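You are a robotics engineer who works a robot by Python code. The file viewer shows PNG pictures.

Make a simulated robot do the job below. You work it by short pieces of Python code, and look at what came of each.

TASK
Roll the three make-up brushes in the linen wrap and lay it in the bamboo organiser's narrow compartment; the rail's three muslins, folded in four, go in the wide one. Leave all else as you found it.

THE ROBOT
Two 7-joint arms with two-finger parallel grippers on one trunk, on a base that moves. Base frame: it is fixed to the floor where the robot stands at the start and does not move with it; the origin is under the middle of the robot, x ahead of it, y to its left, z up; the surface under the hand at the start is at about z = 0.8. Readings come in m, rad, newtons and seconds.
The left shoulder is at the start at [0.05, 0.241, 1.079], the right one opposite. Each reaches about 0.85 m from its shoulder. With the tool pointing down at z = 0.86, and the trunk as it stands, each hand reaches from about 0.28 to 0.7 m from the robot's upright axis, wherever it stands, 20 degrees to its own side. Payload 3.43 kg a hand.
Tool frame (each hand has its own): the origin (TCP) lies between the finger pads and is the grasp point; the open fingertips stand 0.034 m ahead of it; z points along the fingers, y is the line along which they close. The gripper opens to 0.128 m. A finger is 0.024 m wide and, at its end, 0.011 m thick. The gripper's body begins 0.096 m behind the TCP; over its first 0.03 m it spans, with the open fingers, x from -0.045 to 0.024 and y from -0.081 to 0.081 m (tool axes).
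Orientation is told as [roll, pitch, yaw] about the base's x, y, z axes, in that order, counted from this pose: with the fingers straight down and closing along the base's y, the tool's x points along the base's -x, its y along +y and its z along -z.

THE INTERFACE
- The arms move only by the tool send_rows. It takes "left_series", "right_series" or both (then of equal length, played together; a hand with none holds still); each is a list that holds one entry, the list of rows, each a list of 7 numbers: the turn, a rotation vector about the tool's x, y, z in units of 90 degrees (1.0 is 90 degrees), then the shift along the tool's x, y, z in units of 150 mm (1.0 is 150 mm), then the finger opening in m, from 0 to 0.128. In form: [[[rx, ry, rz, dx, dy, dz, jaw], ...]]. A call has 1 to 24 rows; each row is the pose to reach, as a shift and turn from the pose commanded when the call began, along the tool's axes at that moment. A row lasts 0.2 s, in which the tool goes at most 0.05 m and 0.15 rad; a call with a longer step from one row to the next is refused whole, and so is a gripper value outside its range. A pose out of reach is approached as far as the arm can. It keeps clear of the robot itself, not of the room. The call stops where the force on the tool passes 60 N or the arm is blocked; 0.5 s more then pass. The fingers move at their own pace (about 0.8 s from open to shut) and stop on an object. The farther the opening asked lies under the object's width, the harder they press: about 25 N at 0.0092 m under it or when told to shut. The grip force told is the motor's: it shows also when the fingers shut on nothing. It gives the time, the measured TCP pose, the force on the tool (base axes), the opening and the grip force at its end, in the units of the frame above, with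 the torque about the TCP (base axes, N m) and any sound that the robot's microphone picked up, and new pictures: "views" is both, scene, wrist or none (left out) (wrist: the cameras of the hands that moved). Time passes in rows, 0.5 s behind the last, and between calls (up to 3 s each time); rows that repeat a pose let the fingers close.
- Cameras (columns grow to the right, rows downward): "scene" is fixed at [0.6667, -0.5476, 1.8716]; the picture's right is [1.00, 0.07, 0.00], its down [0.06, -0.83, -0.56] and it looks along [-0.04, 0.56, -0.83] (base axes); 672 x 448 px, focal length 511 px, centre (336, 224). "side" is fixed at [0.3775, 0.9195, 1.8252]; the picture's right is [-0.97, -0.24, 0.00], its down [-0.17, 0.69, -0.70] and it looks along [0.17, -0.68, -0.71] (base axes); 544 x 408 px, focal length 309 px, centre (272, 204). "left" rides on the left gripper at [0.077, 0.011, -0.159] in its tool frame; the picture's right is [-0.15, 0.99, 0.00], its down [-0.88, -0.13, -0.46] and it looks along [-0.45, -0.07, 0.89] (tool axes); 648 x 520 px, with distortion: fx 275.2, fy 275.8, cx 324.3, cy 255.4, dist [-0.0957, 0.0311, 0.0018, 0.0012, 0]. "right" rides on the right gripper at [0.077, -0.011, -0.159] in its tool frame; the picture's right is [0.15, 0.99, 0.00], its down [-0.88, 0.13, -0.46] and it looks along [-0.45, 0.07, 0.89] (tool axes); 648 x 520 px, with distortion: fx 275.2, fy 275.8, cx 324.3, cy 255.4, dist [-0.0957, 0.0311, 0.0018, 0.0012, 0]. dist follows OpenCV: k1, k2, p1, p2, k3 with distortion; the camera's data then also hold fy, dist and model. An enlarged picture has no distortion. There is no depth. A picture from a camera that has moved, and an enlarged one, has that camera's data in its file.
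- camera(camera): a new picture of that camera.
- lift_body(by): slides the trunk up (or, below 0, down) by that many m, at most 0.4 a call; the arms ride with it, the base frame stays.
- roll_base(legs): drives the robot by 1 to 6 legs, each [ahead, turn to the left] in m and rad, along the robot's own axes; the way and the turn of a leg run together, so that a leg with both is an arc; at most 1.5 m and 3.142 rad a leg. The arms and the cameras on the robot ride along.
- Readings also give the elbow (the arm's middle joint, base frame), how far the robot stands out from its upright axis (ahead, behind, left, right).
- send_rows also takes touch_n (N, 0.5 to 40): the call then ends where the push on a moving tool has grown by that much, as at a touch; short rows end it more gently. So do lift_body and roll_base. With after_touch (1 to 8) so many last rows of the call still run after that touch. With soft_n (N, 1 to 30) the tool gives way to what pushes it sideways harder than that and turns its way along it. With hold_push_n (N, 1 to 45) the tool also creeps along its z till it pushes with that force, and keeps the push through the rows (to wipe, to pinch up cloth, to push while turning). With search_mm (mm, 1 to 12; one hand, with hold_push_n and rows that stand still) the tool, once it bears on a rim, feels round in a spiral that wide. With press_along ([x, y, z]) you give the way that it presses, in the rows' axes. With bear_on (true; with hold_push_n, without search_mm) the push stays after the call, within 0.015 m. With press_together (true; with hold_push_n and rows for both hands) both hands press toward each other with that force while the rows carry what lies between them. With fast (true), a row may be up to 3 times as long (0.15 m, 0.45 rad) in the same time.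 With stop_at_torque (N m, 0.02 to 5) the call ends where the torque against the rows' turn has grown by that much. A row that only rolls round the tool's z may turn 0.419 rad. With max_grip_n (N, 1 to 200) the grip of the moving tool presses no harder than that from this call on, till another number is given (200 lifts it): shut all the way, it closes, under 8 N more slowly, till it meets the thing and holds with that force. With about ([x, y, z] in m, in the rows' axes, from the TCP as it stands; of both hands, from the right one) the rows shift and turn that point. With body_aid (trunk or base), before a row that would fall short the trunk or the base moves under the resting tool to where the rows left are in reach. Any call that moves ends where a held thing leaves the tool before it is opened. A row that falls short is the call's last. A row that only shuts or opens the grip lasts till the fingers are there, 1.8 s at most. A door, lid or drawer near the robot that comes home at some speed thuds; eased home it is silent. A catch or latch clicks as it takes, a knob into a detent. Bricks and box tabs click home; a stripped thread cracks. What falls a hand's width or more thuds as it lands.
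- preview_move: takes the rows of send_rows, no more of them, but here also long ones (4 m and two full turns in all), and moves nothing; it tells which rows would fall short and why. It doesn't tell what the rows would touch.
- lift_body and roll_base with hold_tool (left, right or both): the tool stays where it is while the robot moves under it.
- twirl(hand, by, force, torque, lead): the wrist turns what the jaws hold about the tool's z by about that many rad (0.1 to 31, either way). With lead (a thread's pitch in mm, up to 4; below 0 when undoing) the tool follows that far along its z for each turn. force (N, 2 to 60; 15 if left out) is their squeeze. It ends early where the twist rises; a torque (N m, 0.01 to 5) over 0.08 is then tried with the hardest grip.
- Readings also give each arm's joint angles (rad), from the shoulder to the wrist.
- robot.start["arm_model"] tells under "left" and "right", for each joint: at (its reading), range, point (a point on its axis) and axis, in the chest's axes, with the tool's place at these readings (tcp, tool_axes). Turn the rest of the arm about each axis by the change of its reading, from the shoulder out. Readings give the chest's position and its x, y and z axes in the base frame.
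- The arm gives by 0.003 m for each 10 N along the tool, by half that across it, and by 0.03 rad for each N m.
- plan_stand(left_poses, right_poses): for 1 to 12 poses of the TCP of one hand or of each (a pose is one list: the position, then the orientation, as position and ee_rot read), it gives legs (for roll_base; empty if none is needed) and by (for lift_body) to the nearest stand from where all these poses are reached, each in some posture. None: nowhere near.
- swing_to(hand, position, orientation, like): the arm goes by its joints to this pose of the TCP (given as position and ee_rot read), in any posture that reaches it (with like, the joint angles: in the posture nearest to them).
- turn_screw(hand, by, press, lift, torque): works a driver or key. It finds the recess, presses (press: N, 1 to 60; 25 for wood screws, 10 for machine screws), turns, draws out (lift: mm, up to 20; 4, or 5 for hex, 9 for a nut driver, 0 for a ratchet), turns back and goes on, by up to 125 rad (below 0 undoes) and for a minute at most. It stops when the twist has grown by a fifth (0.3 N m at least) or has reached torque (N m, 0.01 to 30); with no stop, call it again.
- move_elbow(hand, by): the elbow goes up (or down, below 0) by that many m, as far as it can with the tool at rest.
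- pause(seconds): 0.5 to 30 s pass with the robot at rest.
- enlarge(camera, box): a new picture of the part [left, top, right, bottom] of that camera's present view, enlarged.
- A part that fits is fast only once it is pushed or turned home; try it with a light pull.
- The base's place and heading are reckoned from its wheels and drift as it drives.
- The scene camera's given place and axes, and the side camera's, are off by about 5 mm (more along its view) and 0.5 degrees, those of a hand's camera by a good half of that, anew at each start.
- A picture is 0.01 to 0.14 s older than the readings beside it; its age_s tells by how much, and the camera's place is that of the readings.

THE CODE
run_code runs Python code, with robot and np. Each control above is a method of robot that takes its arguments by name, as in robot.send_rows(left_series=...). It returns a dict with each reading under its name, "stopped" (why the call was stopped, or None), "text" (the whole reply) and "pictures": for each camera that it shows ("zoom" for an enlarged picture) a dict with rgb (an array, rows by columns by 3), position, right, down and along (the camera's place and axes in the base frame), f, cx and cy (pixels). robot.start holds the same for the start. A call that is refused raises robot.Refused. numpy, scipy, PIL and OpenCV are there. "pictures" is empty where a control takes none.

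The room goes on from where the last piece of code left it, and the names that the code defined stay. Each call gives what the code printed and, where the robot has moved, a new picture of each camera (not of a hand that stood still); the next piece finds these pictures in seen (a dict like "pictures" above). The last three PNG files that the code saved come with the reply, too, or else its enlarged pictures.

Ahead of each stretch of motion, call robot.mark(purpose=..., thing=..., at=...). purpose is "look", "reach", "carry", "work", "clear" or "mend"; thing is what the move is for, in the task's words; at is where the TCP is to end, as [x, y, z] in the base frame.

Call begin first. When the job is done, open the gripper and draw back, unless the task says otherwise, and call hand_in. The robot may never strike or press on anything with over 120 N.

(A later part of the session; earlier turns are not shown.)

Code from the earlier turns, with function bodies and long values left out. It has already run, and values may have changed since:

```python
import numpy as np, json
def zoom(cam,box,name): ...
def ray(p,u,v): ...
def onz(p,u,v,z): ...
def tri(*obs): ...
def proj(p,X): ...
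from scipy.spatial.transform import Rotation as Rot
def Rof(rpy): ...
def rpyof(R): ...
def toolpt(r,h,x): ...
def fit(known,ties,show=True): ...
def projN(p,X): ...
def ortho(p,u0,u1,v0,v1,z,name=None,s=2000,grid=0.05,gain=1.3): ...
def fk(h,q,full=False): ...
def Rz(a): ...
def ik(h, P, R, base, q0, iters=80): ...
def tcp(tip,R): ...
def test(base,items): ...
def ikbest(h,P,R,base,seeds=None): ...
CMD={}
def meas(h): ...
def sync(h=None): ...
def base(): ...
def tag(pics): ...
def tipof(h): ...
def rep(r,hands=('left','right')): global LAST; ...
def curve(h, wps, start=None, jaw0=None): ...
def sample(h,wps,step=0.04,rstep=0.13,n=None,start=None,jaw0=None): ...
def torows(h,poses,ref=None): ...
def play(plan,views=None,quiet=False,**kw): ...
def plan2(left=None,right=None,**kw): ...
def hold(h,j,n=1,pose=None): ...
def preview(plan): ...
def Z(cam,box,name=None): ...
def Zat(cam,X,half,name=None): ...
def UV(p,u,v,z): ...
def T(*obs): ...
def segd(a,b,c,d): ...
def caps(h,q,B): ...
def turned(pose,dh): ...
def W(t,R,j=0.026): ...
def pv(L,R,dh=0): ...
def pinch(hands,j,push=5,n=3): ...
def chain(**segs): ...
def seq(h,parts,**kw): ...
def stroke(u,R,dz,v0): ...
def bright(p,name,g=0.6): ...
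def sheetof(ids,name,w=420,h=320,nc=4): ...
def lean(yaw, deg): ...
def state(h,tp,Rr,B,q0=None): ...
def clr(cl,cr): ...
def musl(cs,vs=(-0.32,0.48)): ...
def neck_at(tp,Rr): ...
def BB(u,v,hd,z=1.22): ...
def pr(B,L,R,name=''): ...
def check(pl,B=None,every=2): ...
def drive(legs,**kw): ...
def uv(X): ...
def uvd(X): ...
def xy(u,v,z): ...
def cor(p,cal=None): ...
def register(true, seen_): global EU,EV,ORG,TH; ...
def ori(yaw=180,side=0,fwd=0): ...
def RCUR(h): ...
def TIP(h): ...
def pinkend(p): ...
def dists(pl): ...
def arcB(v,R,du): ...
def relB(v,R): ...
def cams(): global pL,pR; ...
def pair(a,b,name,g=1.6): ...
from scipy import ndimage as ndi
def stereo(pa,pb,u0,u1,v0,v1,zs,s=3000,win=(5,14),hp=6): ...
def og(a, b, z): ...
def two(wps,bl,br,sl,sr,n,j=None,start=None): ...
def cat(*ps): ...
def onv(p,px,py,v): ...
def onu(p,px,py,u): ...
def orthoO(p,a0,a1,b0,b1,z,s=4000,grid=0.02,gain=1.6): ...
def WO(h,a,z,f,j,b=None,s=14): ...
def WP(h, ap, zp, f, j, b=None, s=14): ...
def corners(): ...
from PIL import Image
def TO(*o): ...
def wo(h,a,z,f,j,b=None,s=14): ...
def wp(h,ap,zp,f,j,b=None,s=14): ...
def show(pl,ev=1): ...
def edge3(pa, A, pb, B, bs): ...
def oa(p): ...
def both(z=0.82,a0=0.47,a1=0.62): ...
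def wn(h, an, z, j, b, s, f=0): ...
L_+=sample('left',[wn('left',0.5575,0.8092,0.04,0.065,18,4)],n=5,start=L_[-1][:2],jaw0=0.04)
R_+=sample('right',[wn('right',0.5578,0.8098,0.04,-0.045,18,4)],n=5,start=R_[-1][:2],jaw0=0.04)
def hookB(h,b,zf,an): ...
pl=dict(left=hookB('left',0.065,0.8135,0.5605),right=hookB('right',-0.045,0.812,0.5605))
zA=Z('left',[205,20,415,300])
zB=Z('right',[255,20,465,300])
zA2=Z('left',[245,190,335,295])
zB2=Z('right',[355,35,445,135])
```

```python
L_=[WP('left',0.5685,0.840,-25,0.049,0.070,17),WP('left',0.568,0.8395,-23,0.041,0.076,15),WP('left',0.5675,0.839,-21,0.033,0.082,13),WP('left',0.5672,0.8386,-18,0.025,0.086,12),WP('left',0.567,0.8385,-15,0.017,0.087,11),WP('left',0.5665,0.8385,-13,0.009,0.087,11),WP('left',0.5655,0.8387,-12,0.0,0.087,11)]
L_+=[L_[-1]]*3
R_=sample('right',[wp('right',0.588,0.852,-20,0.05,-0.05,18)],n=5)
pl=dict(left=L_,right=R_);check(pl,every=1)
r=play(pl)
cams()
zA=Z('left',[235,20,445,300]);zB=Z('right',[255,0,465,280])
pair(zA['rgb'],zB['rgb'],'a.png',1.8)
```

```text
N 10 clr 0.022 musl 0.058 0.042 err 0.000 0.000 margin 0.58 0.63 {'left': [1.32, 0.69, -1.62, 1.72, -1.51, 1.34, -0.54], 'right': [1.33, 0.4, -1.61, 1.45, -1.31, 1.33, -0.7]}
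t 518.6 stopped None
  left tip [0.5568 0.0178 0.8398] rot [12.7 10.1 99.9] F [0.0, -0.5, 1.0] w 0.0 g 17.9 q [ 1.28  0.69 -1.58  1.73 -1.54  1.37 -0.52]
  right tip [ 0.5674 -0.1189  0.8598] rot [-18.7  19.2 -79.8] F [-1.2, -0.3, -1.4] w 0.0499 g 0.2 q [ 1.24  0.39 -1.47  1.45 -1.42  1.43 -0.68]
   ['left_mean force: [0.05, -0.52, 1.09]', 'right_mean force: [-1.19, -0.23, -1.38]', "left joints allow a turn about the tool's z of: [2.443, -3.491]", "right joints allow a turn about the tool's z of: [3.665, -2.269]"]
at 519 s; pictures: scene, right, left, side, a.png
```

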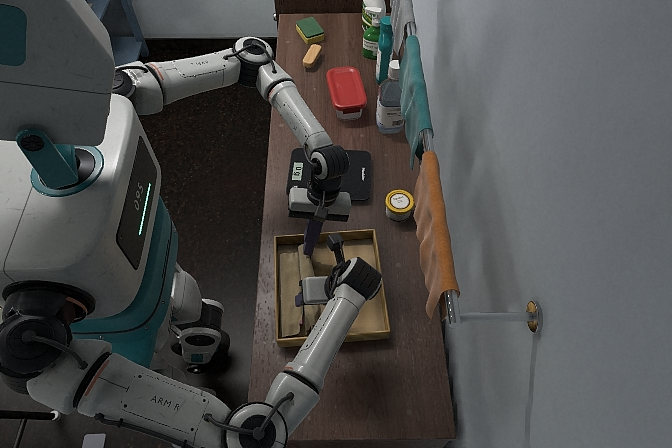

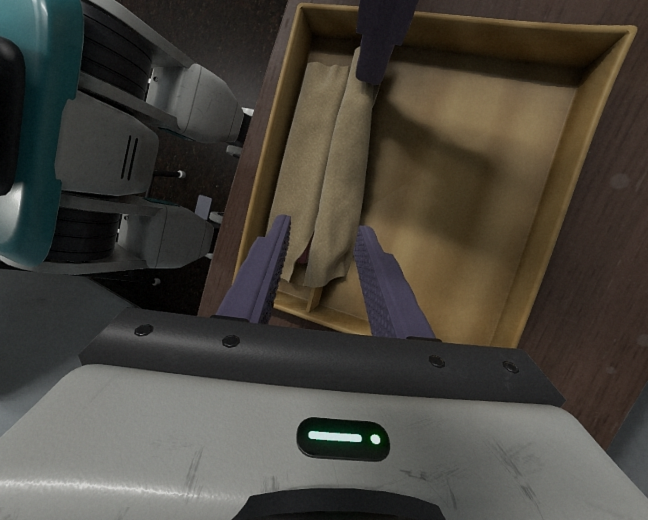

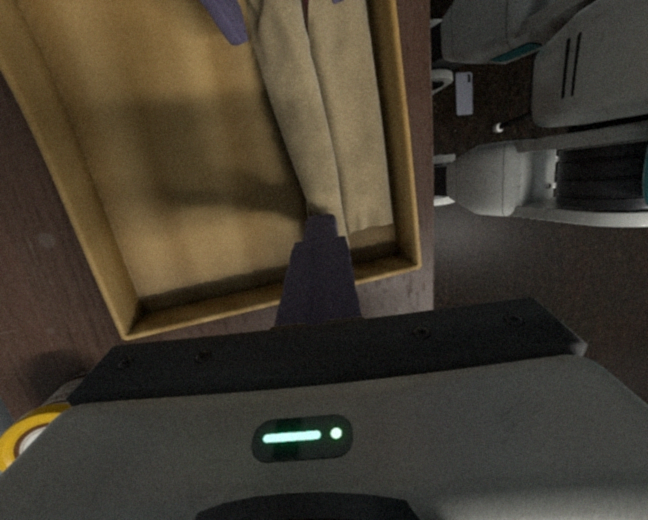

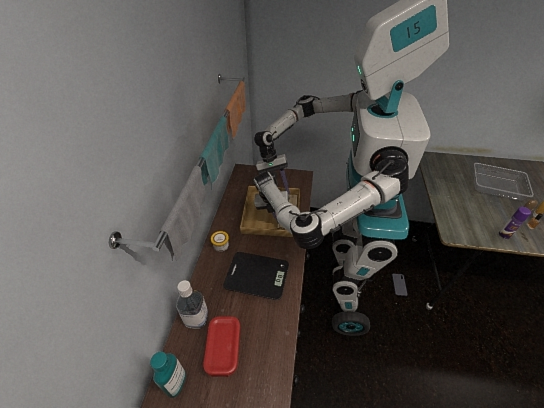

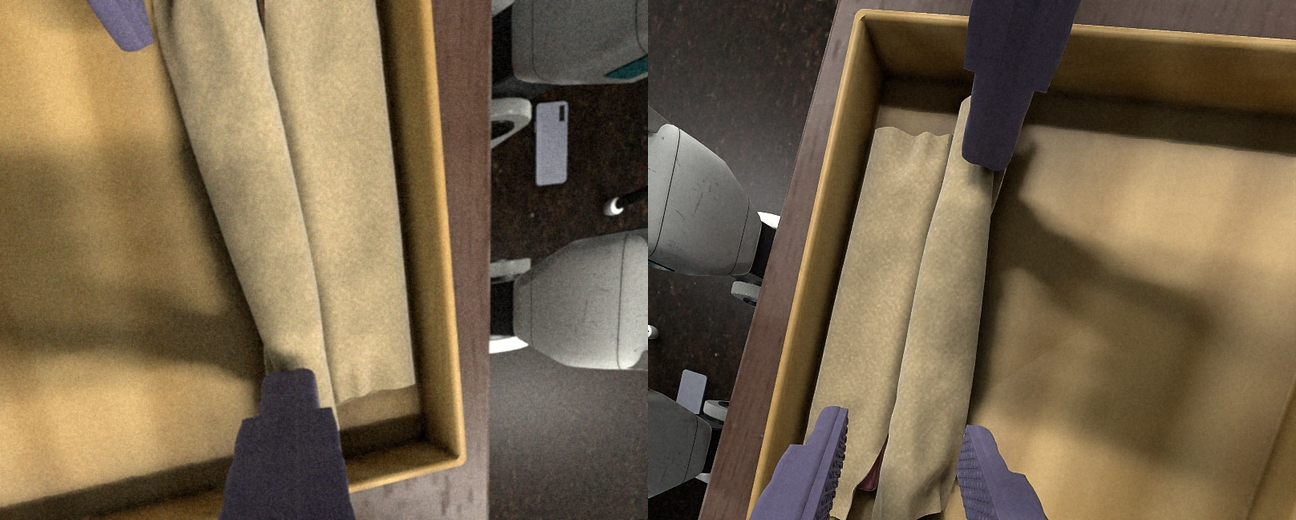

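```python
zA=Z('left',[285,175,365,245]);zB=Z('right',[335,35,415,125]);pair(zA['rgb'],zB['rgb'],'a.png',2.0)
zs=Z('scene',[288,238,330,266]);Image.fromarray(np.clip(zs['rgb']*2.0,0,255).astype(np.uint8)).save('c.png')
both(0.835)
zd=Z('side',[255,185,305,222]);
```

```text
at 519 s; pictures: a.png, c.png, b.png
```

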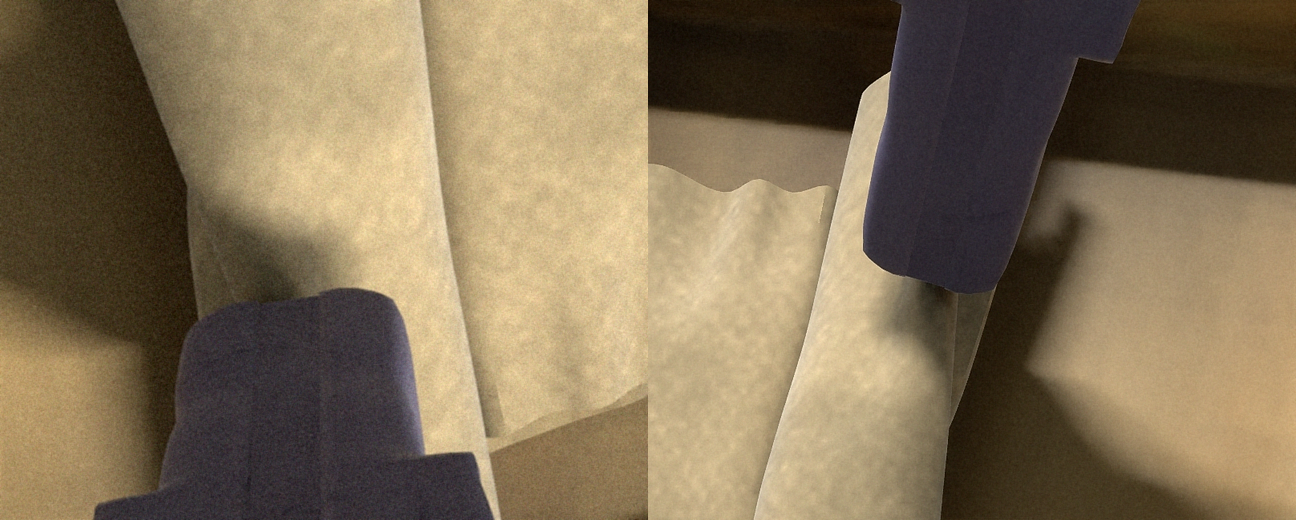

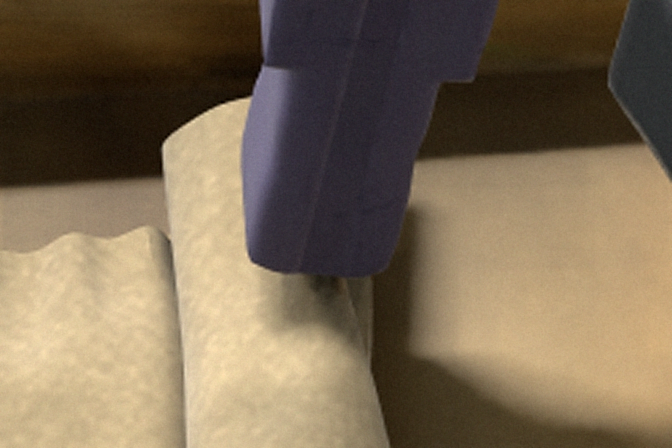

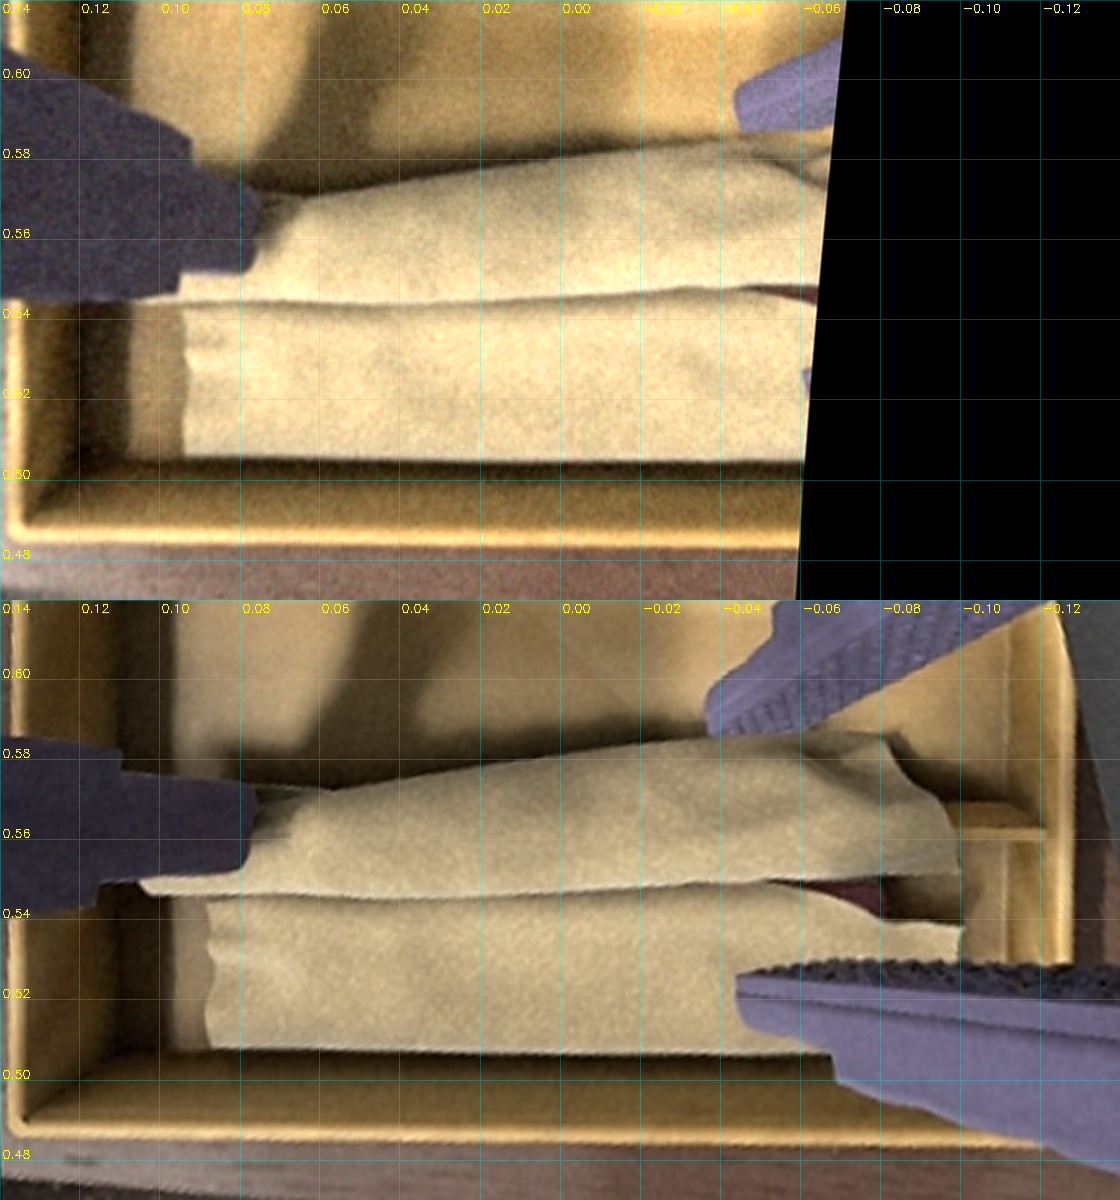

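```python
def section(b,a0=0.49,a1=0.60,zs=np.arange(0.80,0.862,0.001),wb=0.016):
    pa=Z('left',[215,0,425,290]);pb=Z('right',[235,20,445,300])
    return pa,pb
def prof(pa,pb,b,a0=0.495,a1=0.595,zs=np.arange(0.80,0.862,0.001),wb=0.018):
    sc=[]
    for z in zs:
        f=[]
        for p in (pa,pb):
            I=np.log(orthoO(p,a0,a1,b-wb-0.006,b+wb+0.006,z,s=3000,grid=9,gain=1.0).astype(float).mean(2)+3)
            I=ndi.gaussian_filter(I,1.5)-ndi.gaussian_filter(I,5);f.append(np.gradient(I,axis=1)[:,18:-18])
        g=lambda x:ndi.gaussian_filter1d(x.mean(1),4)
        sc.append(g(f[0]*f[1])/np.sqrt(g(f[0]**2)*g(f[1]**2)+1e-12))
    sc=np.array(sc);A=a1-(np.arange(sc.shape[1])+.5)/3000
    return ' '.join('%.3f:%.3f(%.1f)'%(A[i],zs[sc[:,i].argmax()],sc[:,i].max()) for i in range(sc.shape[1]-1,-1,-15))
pa=Z('left',[235,0,415,190]);pb=Z('right',[260,110,420,260])
for b in (0.03,0.0,-0.025): print(b,prof(pa,pb,b,wb=0.012))
```

```text
0.03 0.495:0.823(0.3) 0.500:0.816(0.3) 0.505:0.817(0.5) 0.510:0.818(0.6) 0.515:0.816(0.5) 0.520:0.816(0.5) 0.525:0.816(0.6) 0.530:0.817(0.4) 0.535:0.819(0.6) 0.540:0.820(0.4) 0.545:0.831(0.3) 0.550:0.833(0.6) 0.555:0.833(0.6) 0.560:0.833(0.6) 0.566:0.832(0.5) 0.571:0.803(0.5) 0.576:0.824(0.4) 0.581:0.808(0.3) 0.586:0.803(0.3) 0.591:0.802(0.2)
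0.0 0.495:0.845(0.9) 0.500:0.843(0.9) 0.505:0.861(0.9) 0.510:0.860(0.8) 0.515:0.814(0.8) 0.520:0.815(0.7) 0.525:0.815(0.7) 0.530:0.817(0.7) 0.535:0.818(0.8) 0.540:0.818(0.7) 0.545:0.827(0.6) 0.550:0.834(0.7) 0.555:0.834(0.7) 0.560:0.834(0.8) 0.566:0.831(0.8) 0.571:0.829(0.8) 0.576:0.800(0.8) 0.581:0.800(0.8) 0.586:0.817(0.8) 0.591:0.811(1.0)
-0.025 0.495:0.836(0.4) 0.500:0.814(0.4) 0.505:0.814(0.5) 0.510:0.814(0.7) 0.515:0.814(0.6) 0.520:0.814(0.5) 0.525:0.815(0.5) 0.530:0.817(0.5) 0.535:0.818(0.6) 0.540:0.817(0.6) 0.545:0.844(0.3) 0.550:0.834(0.4) 0.555:0.835(0.6) 0.560:0.834(0.6) 0.566:0.832(0.4) 0.571:0.828(0.5) 0.576:0.824(0.4) 0.581:0.800(0.4) 0.586:0.808(0.2) 0.591:0.856(0.3)
at 519 s; pictures: 1021_zoom.png, 1022_zoom.png
```

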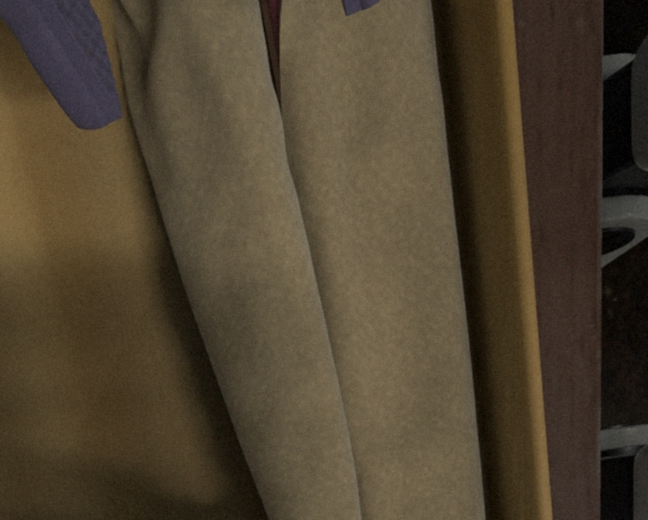

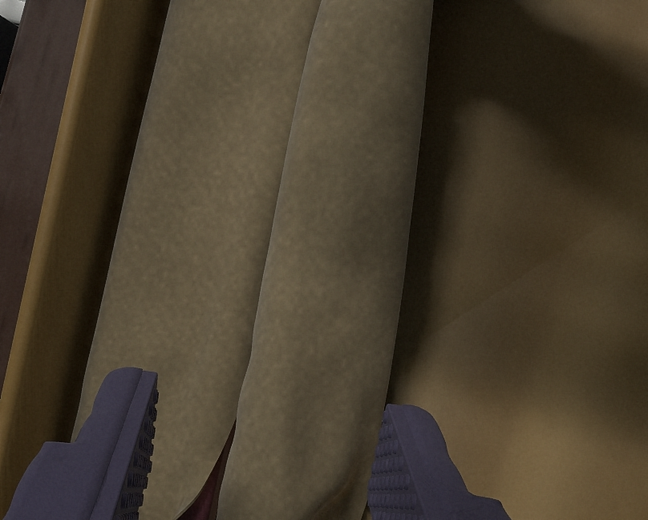

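```python
for b,s,f in [(-0.02,14,0),(-0.02,18,0),(-0.03,14,0),(-0.03,16,0),(-0.03,18,0),(-0.03,14,8),(-0.04,14,0)]:
    print(b,s,f,end=' ');check(dict(right=[W(*wn('right',0.555,0.828,0.036,b,s,f))]))
```

```text
-0.02 14 0 N 1 clr 0.005 musl 0.083 0.123 err 0.000 0.000 margin 0.66 0.77 {'left': [1.32, 0.69, -1.62, 1.72, -1.51, 1.34, -0.54], 'right': [1.3, 0.37, -1.66, 1.72, -1.81, 1.18, -0.25]}
-0.02 18 0 N 1 clr 0.015 musl 0.083 0.125 err 0.000 0.000 margin 0.66 0.76 {'left': [1.32, 0.69, -1.62, 1.72, -1.51, 1.34, -0.54], 'right': [1.25, 0.42, -1.62, 1.75, -1.83, 1.14, -0.29]}
-0.03 14 0 N 1 clr 0.010 musl 0.083 0.122 err 0.000 0.000 margin 0.66 0.78 {'left': [1.32, 0.69, -1.62, 1.72, -1.51, 1.34, -0.54], 'right': [1.29, 0.4, -1.66, 1.74, -1.81, 1.19, -0.26]}
-0.03 16 0 N 1 clr 0.016 musl 0.083 0.123 err 0.000 0.000 margin 0.66 0.76 {'left': [1.32, 0.69, -1.62, 1.72, -1.51, 1.34, -0.54], 'right': [1.27, 0.43, -1.64, 1.75, -1.82, 1.16, -0.28]}
-0.03 18 0 N 1 clr 0.022 musl 0.083 0.125 err 0.000 0.000 margin 0.66 0.75 {'left': [1.32, 0.69, -1.62, 1.72, -1.51, 1.34, -0.54], 'right': [1.25, 0.45, -1.61, 1.77, -1.83, 1.14, -0.3]}
-0.03 14 8 N 1 clr 0.033 musl 0.083 0.158 err 0.000 0.000 margin 0.66 0.64 {'left': [1.32, 0.69, -1.62, 1.72, -1.51, 1.34, -0.54], 'right': [1.3, 0.42, -1.7, 1.87, -2.02, 1.17, -0.07]}
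-0.04 14 0 N 1 clr 0.017 musl 0.083 0.122 err 0.000 0.000 margin 0.66 0.76 {'left': [1.32, 0.69, -1.62, 1.72, -1.51, 1.34, -0.54], 'right': [1.29, 0.43, -1.65, 1.76, -1.81, 1.19, -0.28]}
at 519 s; pictures: none, as the robot has not moved
```

```python
R_=sample('right',[wn('right',0.549,0.856,0.04,-0.036,15,-4),wn('right',0.554,0.842,0.036,-0.028,13,6),wn('right',0.555,0.8262,0.036,-0.028,13,6)],n=8)
pl=dict(right=R_);check(pl,every=1)
robot.mark(purpose='reach',thing='linen wrap',at=[float(x) for x in R_[-1][0]])
r=play(pl);print(oa(tipof('right')))
cams()
zA=Z('left',[235,0,395,230]);zB=Z('right',[255,80,405,290])
pair(zA['rgb'],zB['rgb'],'a.png',1.8);both(0.835)
```

```text
N 8 clr 0.017 musl 0.083 0.049 err 0.000 0.000 margin 0.66 0.67 {'left': [1.32, 0.69, -1.62, 1.72, -1.51, 1.34, -0.54], 'right': [1.31, 0.39, -1.7, 1.83, -1.96, 1.18, -0.11]}
t 520.7 stopped None
  right tip [ 0.5737 -0.0966  0.8275] rot [  7.   12.5 -80. ] F [0.6, -0.8, -0.1] w 0.0359 g 0.1 q [ 1.25  0.4  -1.63  1.83 -2.    1.24 -0.13]
   ["right joints allow a turn about the tool's z of: [3.84, -2.967]"]
(0.5716, -0.0289, 0.8275)
at 521 s; pictures: scene, right, side, a.png, b.png
```

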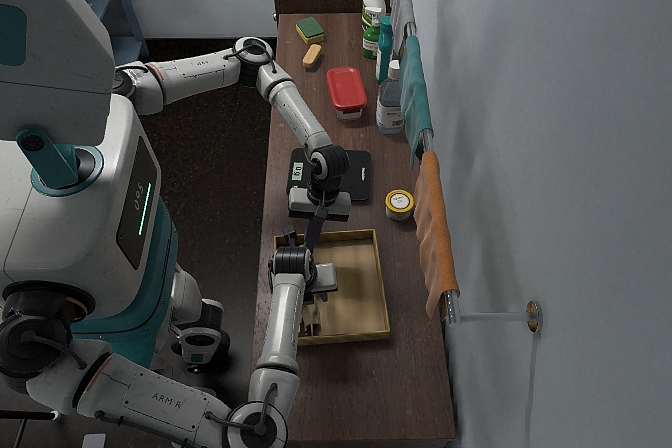

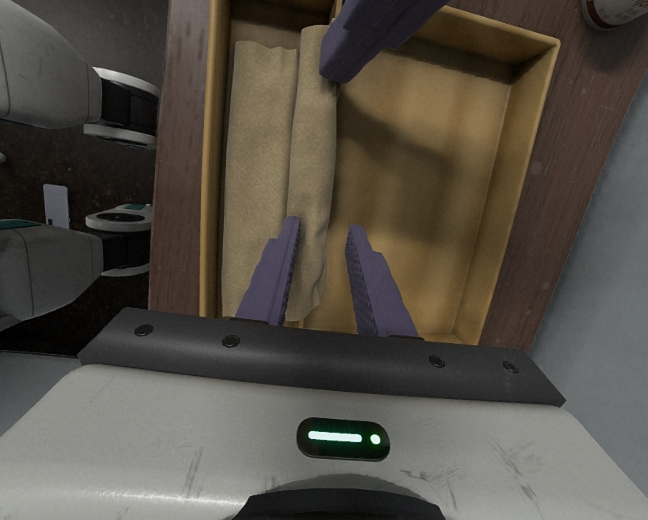

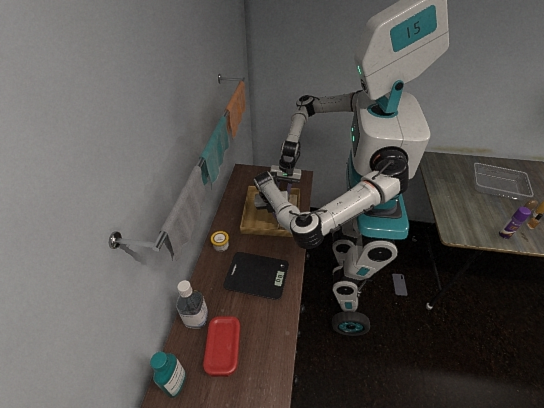

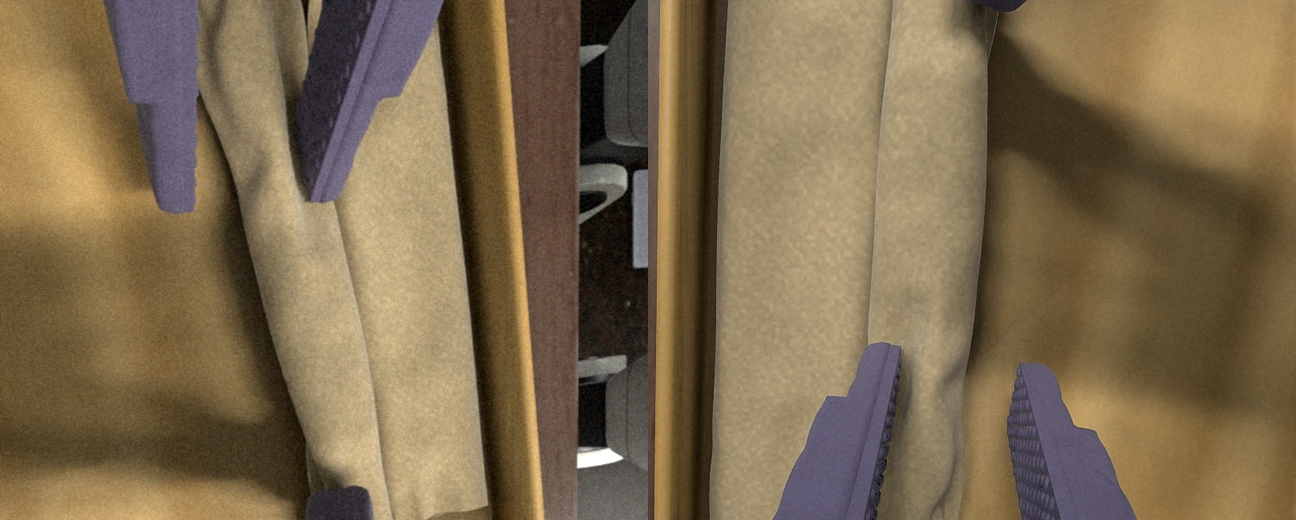

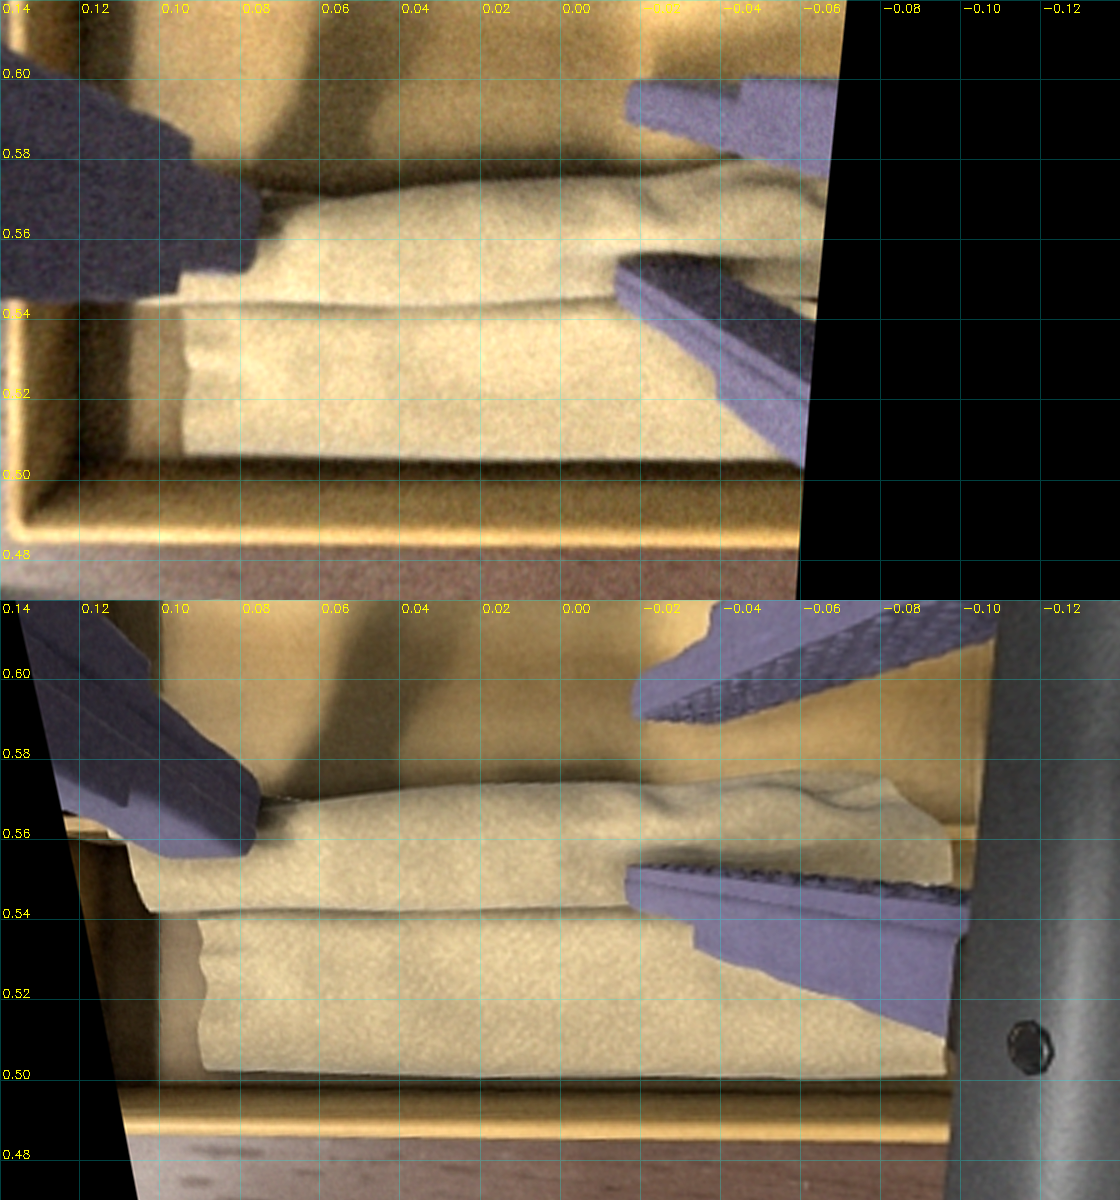

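```python
def NF(h,n,f,b,s):
    d=np.array(f)-np.array(n);j=np.hypot(*d);p=np.degrees(np.arctan2(d[1],d[0]));c=(np.array(n)+np.array(f))/2
    return wo(h,c[0],c[1],p,j,b,s)
b=-0.028
L_=sample('left',[wo('left',0.566,0.856,-10,0.01,b=0.10,s=14),wo('left',0.568,0.866,-8,0.03,b=0.135,s=18)],n=4)
R_=hold('right',0.036,1)+sample('right',[NF('right',(0.553,0.8275),(0.585,0.821),b,9),NF('right',(0.5525,0.8275),(0.580,0.8165),b,6)],n=5)
R_+=[W(*NF('right',n,f,b,6)) for n,f in [((0.5525,0.8275),(0.5765,0.8165)),((0.5525,0.8275),(0.573,0.8172)),((0.5525,0.8275),(0.573,0.820)),((0.5525,0.8275),(0.573,0.8226)),((0.5525,0.828),(0.573,0.826)),((0.553,0.829),(0.5725,0.8296)),((0.553,0.8305),(0.5715,0.8335)),((0.554,0.834),(0.570,0.837))]]
pl=dict(left=L_,right=R_);show(pl);check(pl,every=1)
p=[CMD['right']]+[x[:2] for x in R_];print([round(Rot.from_matrix(a[1].T@b_[1]).magnitude(),3) for a,b_ in zip(p[:-1],p[1:])],[round(np.linalg.norm(a[0]-b_[0]),3) for a,b_ in zip(p[:-1],p[1:])])
```

```text
left (0.566 0.093 0.850|0.005) (0.567 0.109 0.861|0.016) (0.568 0.127 0.866|0.026) (0.568 0.135 0.866|0.030)
right (0.573 -0.028 0.828|0.036) (0.572 -0.028 0.827|0.035) (0.570 -0.028 0.826|0.034) (0.569 -0.028 0.824|0.032) (0.567 -0.028 0.823|0.030) (0.566 -0.028 0.822|0.030) (0.565 -0.028 0.822|0.026) (0.563 -0.028 0.822|0.023) (0.563 -0.028 0.824|0.022) (0.563 -0.028 0.825|0.021) (0.563 -0.028 0.827|0.021) (0.563 -0.028 0.829|0.020) (0.562 -0.028 0.832|0.019) (0.562 -0.028 0.836|0.016)
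N 14 clr 0.030 musl 0.084 0.057 err 0.000 0.000 margin 0.67 0.50 {'left': [1.26, 0.94, -1.5, 1.85, -1.48, 1.3, -0.69], 'right': [1.42, 0.28, -1.81, 1.87, -2.0, 1.27, 0.08]}
[0.0, 0.08, 0.124, 0.124, 0.124, 0.049, 0.049, 0.036, 0.115, 0.116, 0.137, 0.128, 0.13, 0.025] [np.float64(0.0), np.float64(0.002), np.float64(0.003), np.float64(0.003), np.float64(0.003), np.float64(0.001), np.float64(0.001), np.float64(0.001), np.float64(0.005), np.float64(0.004), np.float64(0.005), np.float64(0.005), np.float64(0.005), np.float64(0.004)]
at 521 s; pictures: none, as the robot has not moved
```

```python
r=play(pl);print(oa(tipof('right')))
cams()
zA=Z('left',[235,0,395,230]);zB=Z('right',[265,130,385,290])
pair(zA['rgb'],zB['rgb'],'a.png',1.8);both(0.84)
zs=Z('scene',[285,285,345,340]);Image.fromarray(np.clip(zs['rgb']*2.0,0,255).astype(np.uint8)).save('c.png')
```

```text
t 523.9 stopped None
  left tip [0.5559 0.0662 0.8668] rot [  9.   17.5 100. ] F [1.4, -1.5, 1.4] w 0.0298 g 0.1 q [ 1.28  0.95 -1.53  1.86 -1.47  1.28 -0.68]
  right tip [ 0.563 -0.097  0.835] rot [ 11.1   5.2 -79.9] F [2.0, -0.4, -1.7] w 0.0158 g 0.1 q [ 1.34  0.3  -1.74  1.88 -2.05  1.33  0.04]
   ["left joints allow a turn about the tool's z of: [2.269, -3.665]", "right joints allow a turn about the tool's z of: [3.665, -3.142]"]
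(0.5609, -0.0284, 0.835)
at 524 s; pictures: scene, right, left, side, a.png, b.png, c.png
```

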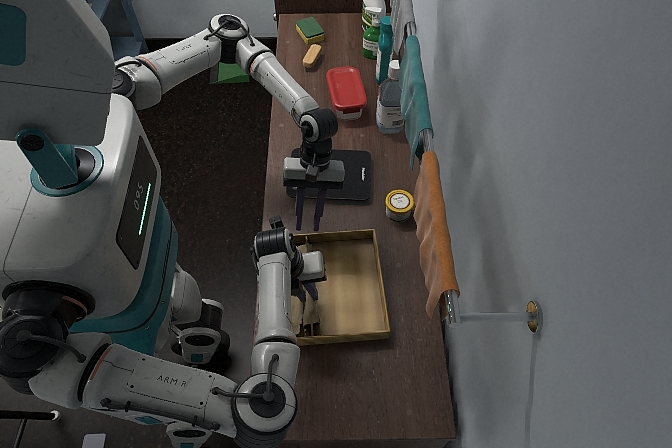

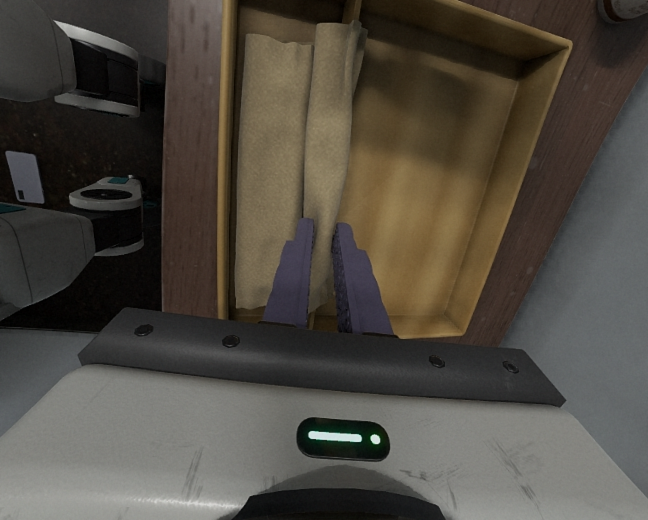

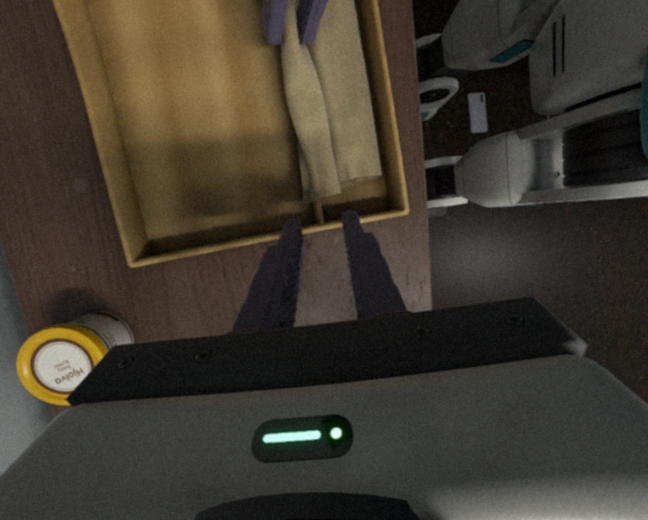

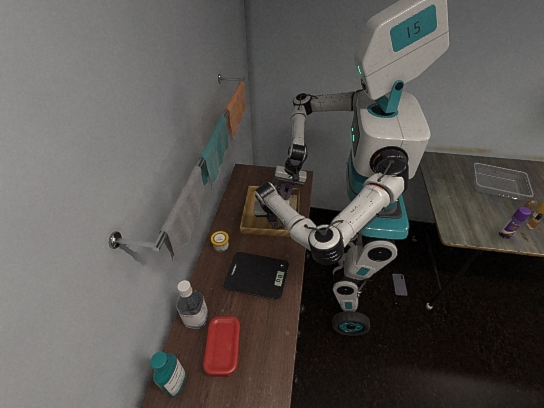

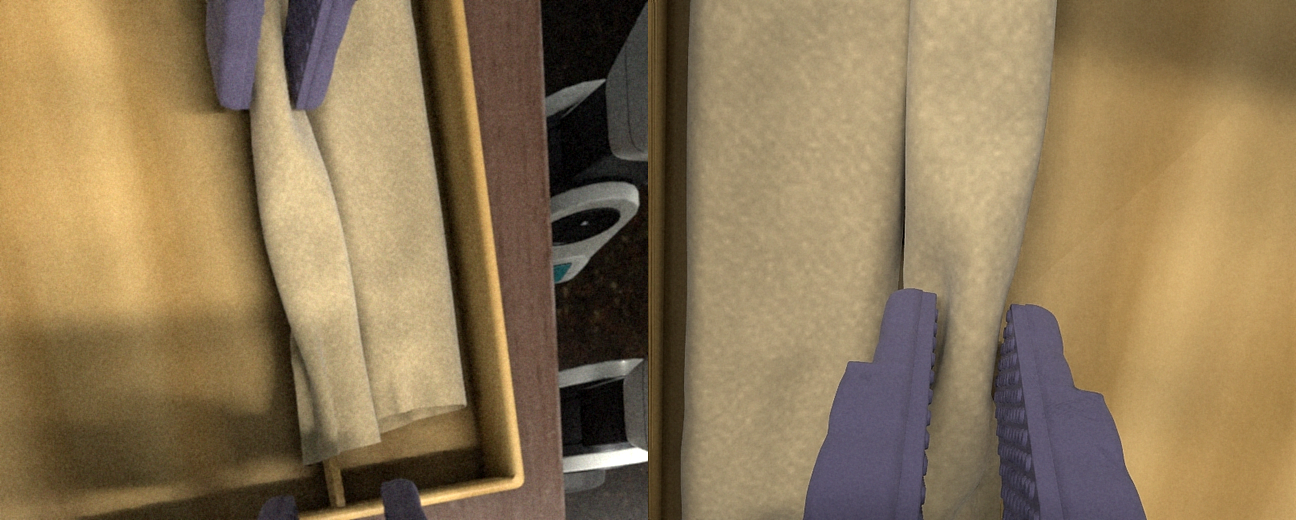

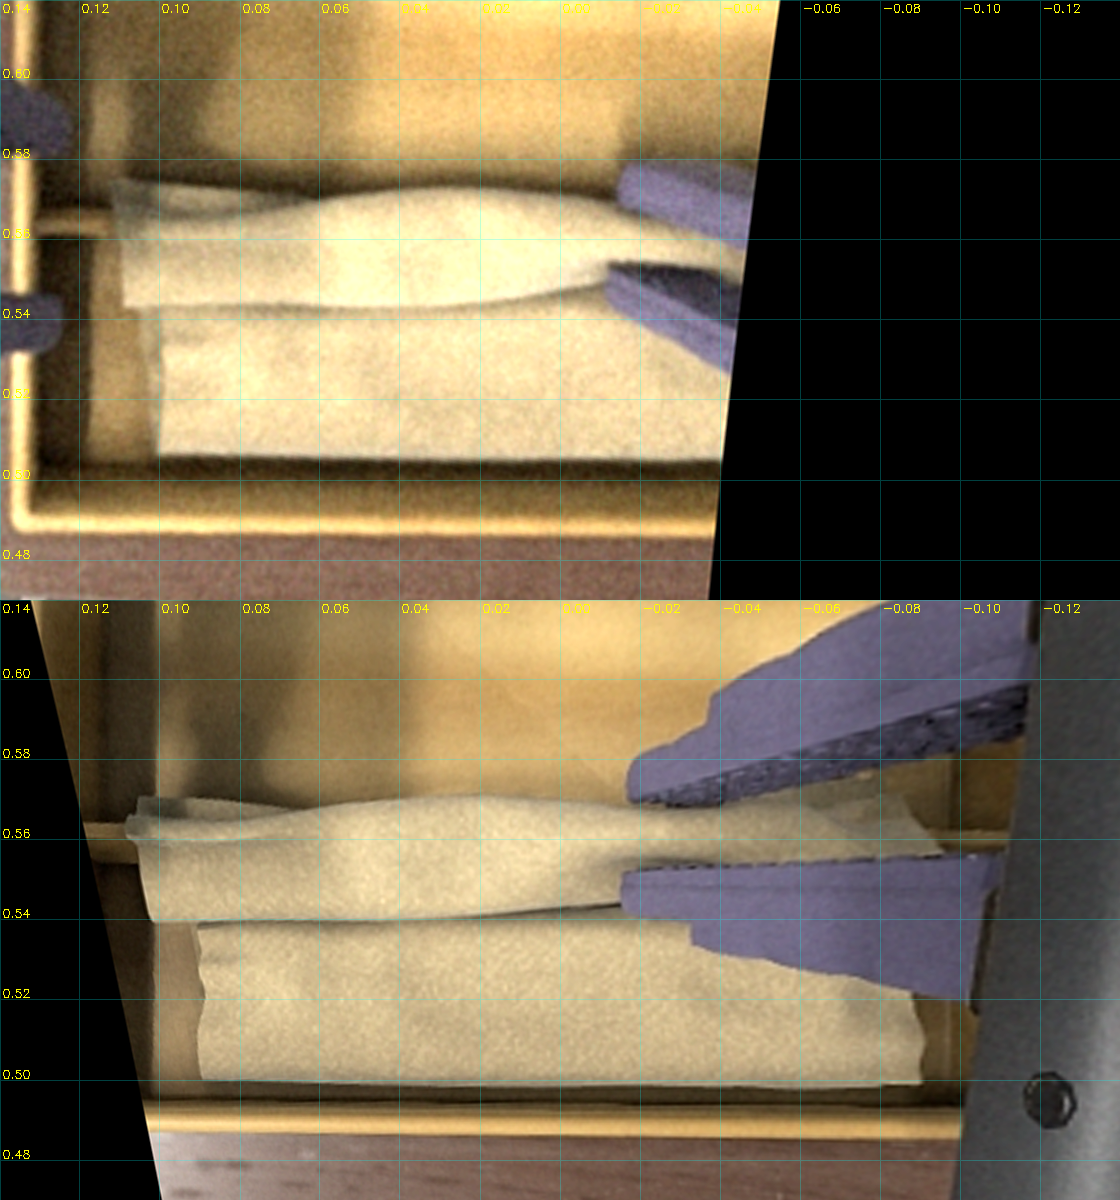

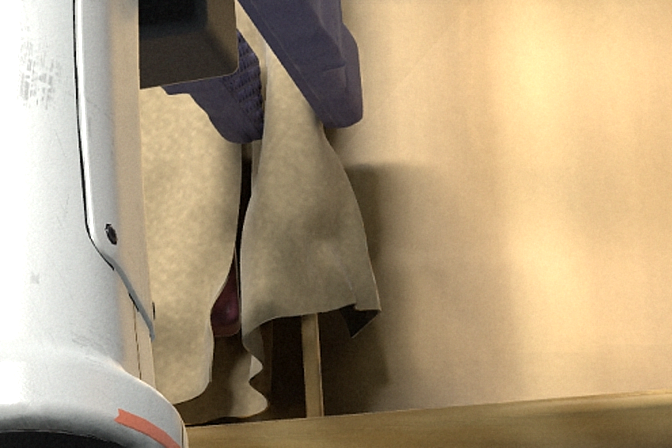

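```python
R_=[WO('right',0.5622,0.838,7,0.0135,b=-0.028,s=6),WO('right',0.5625,0.8395,4,0.0,b=-0.028,s=6)]
R_+=[R_[-1]]*2
r=play(dict(right=R_));print(oa(tipof('right')))
cams()
zA=Z('left',[235,0,395,230]);zB=Z('right',[265,130,385,290])
pair(zA['rgb'],zB['rgb'],'a.png',1.8)
zs=Z('scene',[285,285,345,340]);Image.fromarray(np.clip(zs['rgb']*2.0,0,255).astype(np.uint8)).save('c.png')
```

```text
t 524.9 stopped None
  right tip [ 0.5631 -0.0976  0.8391] rot [  4.4   5.4 -80.1] F [1.8, -1.1, -0.4] w 0.0044 g 6.2 q [ 1.34  0.3  -1.69  1.78 -1.89  1.34 -0.09]
   ['left_mean force: [1.44, -1.5, 1.42]', 'right_mean force: [1.8, -1.09, -0.43]', "right joints allow a turn about the tool's z of: [3.665, -2.967]"]
(0.5609, -0.0291, 0.8391)
at 525 s; pictures: scene, right, side, a.png, c.png
```

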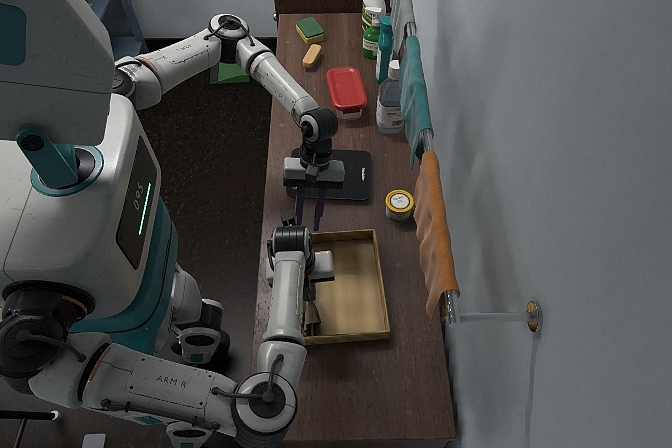

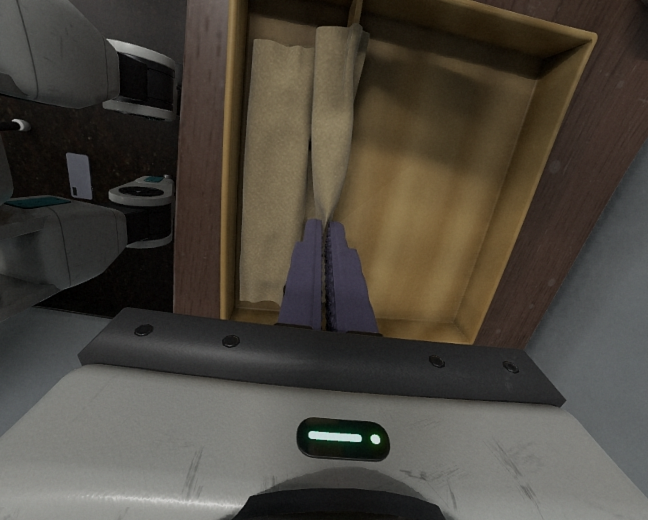

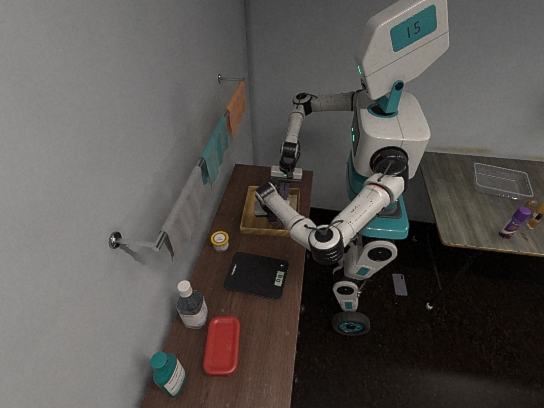

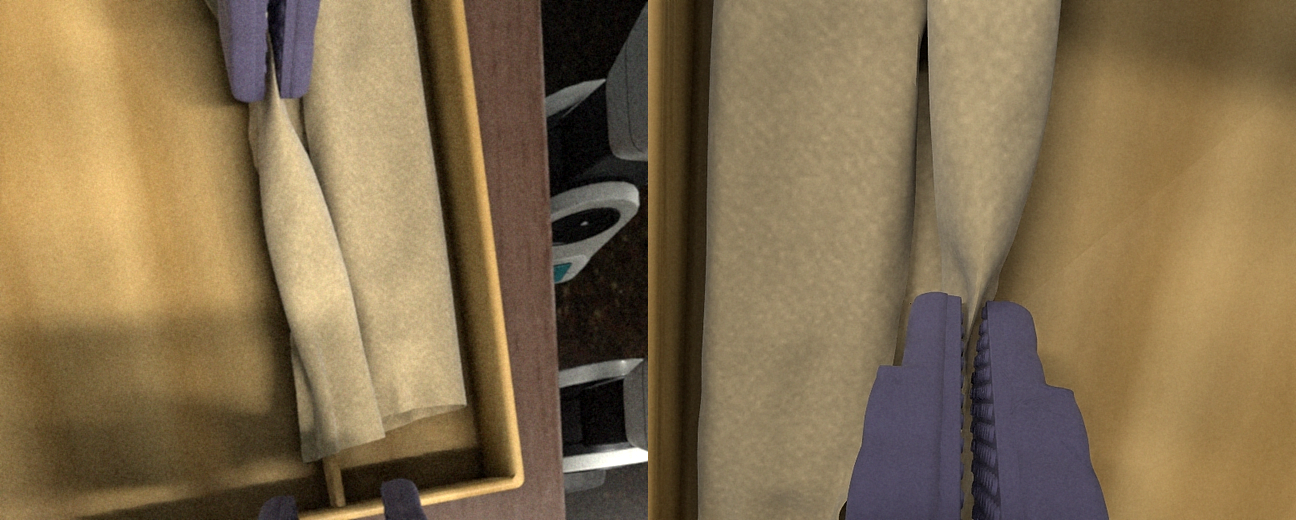

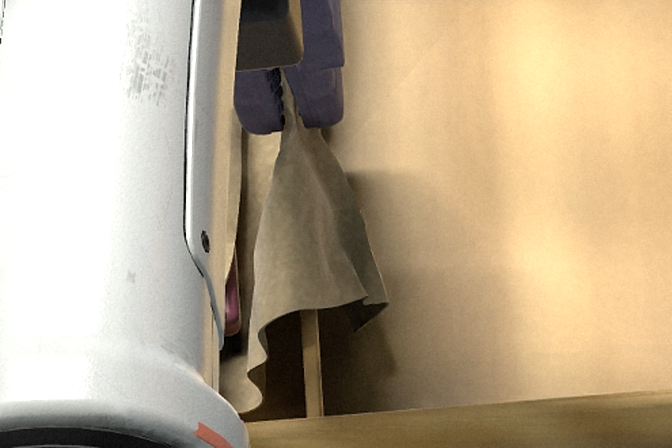

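```python
bL,bR=0.088,-0.028
R_=sample('right',[wo('right',0.560,0.845,0,0.0,s=18)],n=5)
L_=sample('left',[NF('left',(0.543,0.858),(0.579,0.856),0.11,17),NF('left',(0.542,0.845),(0.579,0.842),bL,15),NF('left',(0.5425,0.8305),(0.579,0.8275),bL,14)],n=7)
L_+=[W(*NF('left',n,f,bL,14)) for n,f in [((0.544,0.8305),(0.572,0.8285)),((0.549,0.8305),(0.5692,0.8295)),((0.555,0.831),(0.569,0.831)),((0.555,0.8335),(0.569,0.8335))]]
pl=dict(left=L_,right=R_);show(pl,2);check(pl,every=1)
print(oa(UV(zA,323,462,0.835)),oa(UV(zA,335,462,0.835)),oa(UV(zA,333,505,0.835)),oa(UV(zA,345,505,0.835)))
```

```text
left (0.566 0.128 0.864|0.032) (0.561 0.108 0.856|0.036) (0.560 0.088 0.845|0.037) (0.561 0.088 0.829|0.037) (0.559 0.088 0.830|0.020) (0.562 0.088 0.834|0.014) (0.562 0.088 0.834|0.014)
right (0.562 -0.028 0.840|0.000) (0.561 -0.028 0.843|0.000) (0.560 -0.028 0.845|0.000) (0.560 -0.028 0.845|0.000)
N 11 clr 0.023 musl 0.101 0.130 err 0.000 0.000 margin 0.54 0.68 {'left': [1.2, 0.83, -1.54, 1.97, -1.79, 1.22, -0.39], 'right': [1.28, 0.47, -1.62, 1.84, -1.82, 1.16, -0.24]}
(0.567, 0.1124, 0.835) (0.5623, 0.1133, 0.835) (0.5663, 0.13, 0.835) (0.5615, 0.131, 0.835)
at 525 s; pictures: none, as the robot has not moved
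```

```python
robot.mark(purpose='reach',thing='linen wrap',at=[float(x) for x in L_[-1][0]])
r=play(pl);print(oa(tipof('left')))
cams()
zA=Z('left',[265,130,385,290]);zB=Z('right',[275,20,395,180])
pair(zA['rgb'],zB['rgb'],'a.png',1.8)
zs=Z('scene',[285,235,335,272]);Image.fromarray(np.clip(zs['rgb']*2.0,0,255).astype(np.uint8)).save('c.png')
```

```text
t 527.9 stopped None
  left tip [0.5534 0.0183 0.834 ] rot [ 0.7 14.2 99.9] F [0.9, -0.7, -0.5] w 0.0139 g 0.1 q [ 1.24  0.83 -1.6   1.98 -1.78  1.19 -0.37]
  right tip [ 0.5609 -0.0969  0.8441] rot [  1.5  17.8 -79.7] F [0.6, -1.1, -1.6] w 0.0044 g 6.4 q [ 1.27  0.47 -1.61  1.84 -1.82  1.16 -0.24]
   ["left joints allow a turn about the tool's z of: [2.618, -3.491]", "right joints allow a turn about the tool's z of: [3.84, -2.793]"]
(0.5603, 0.0872, 0.834)
at 528 s; pictures: scene, right, left, side, a.png, c.png
```

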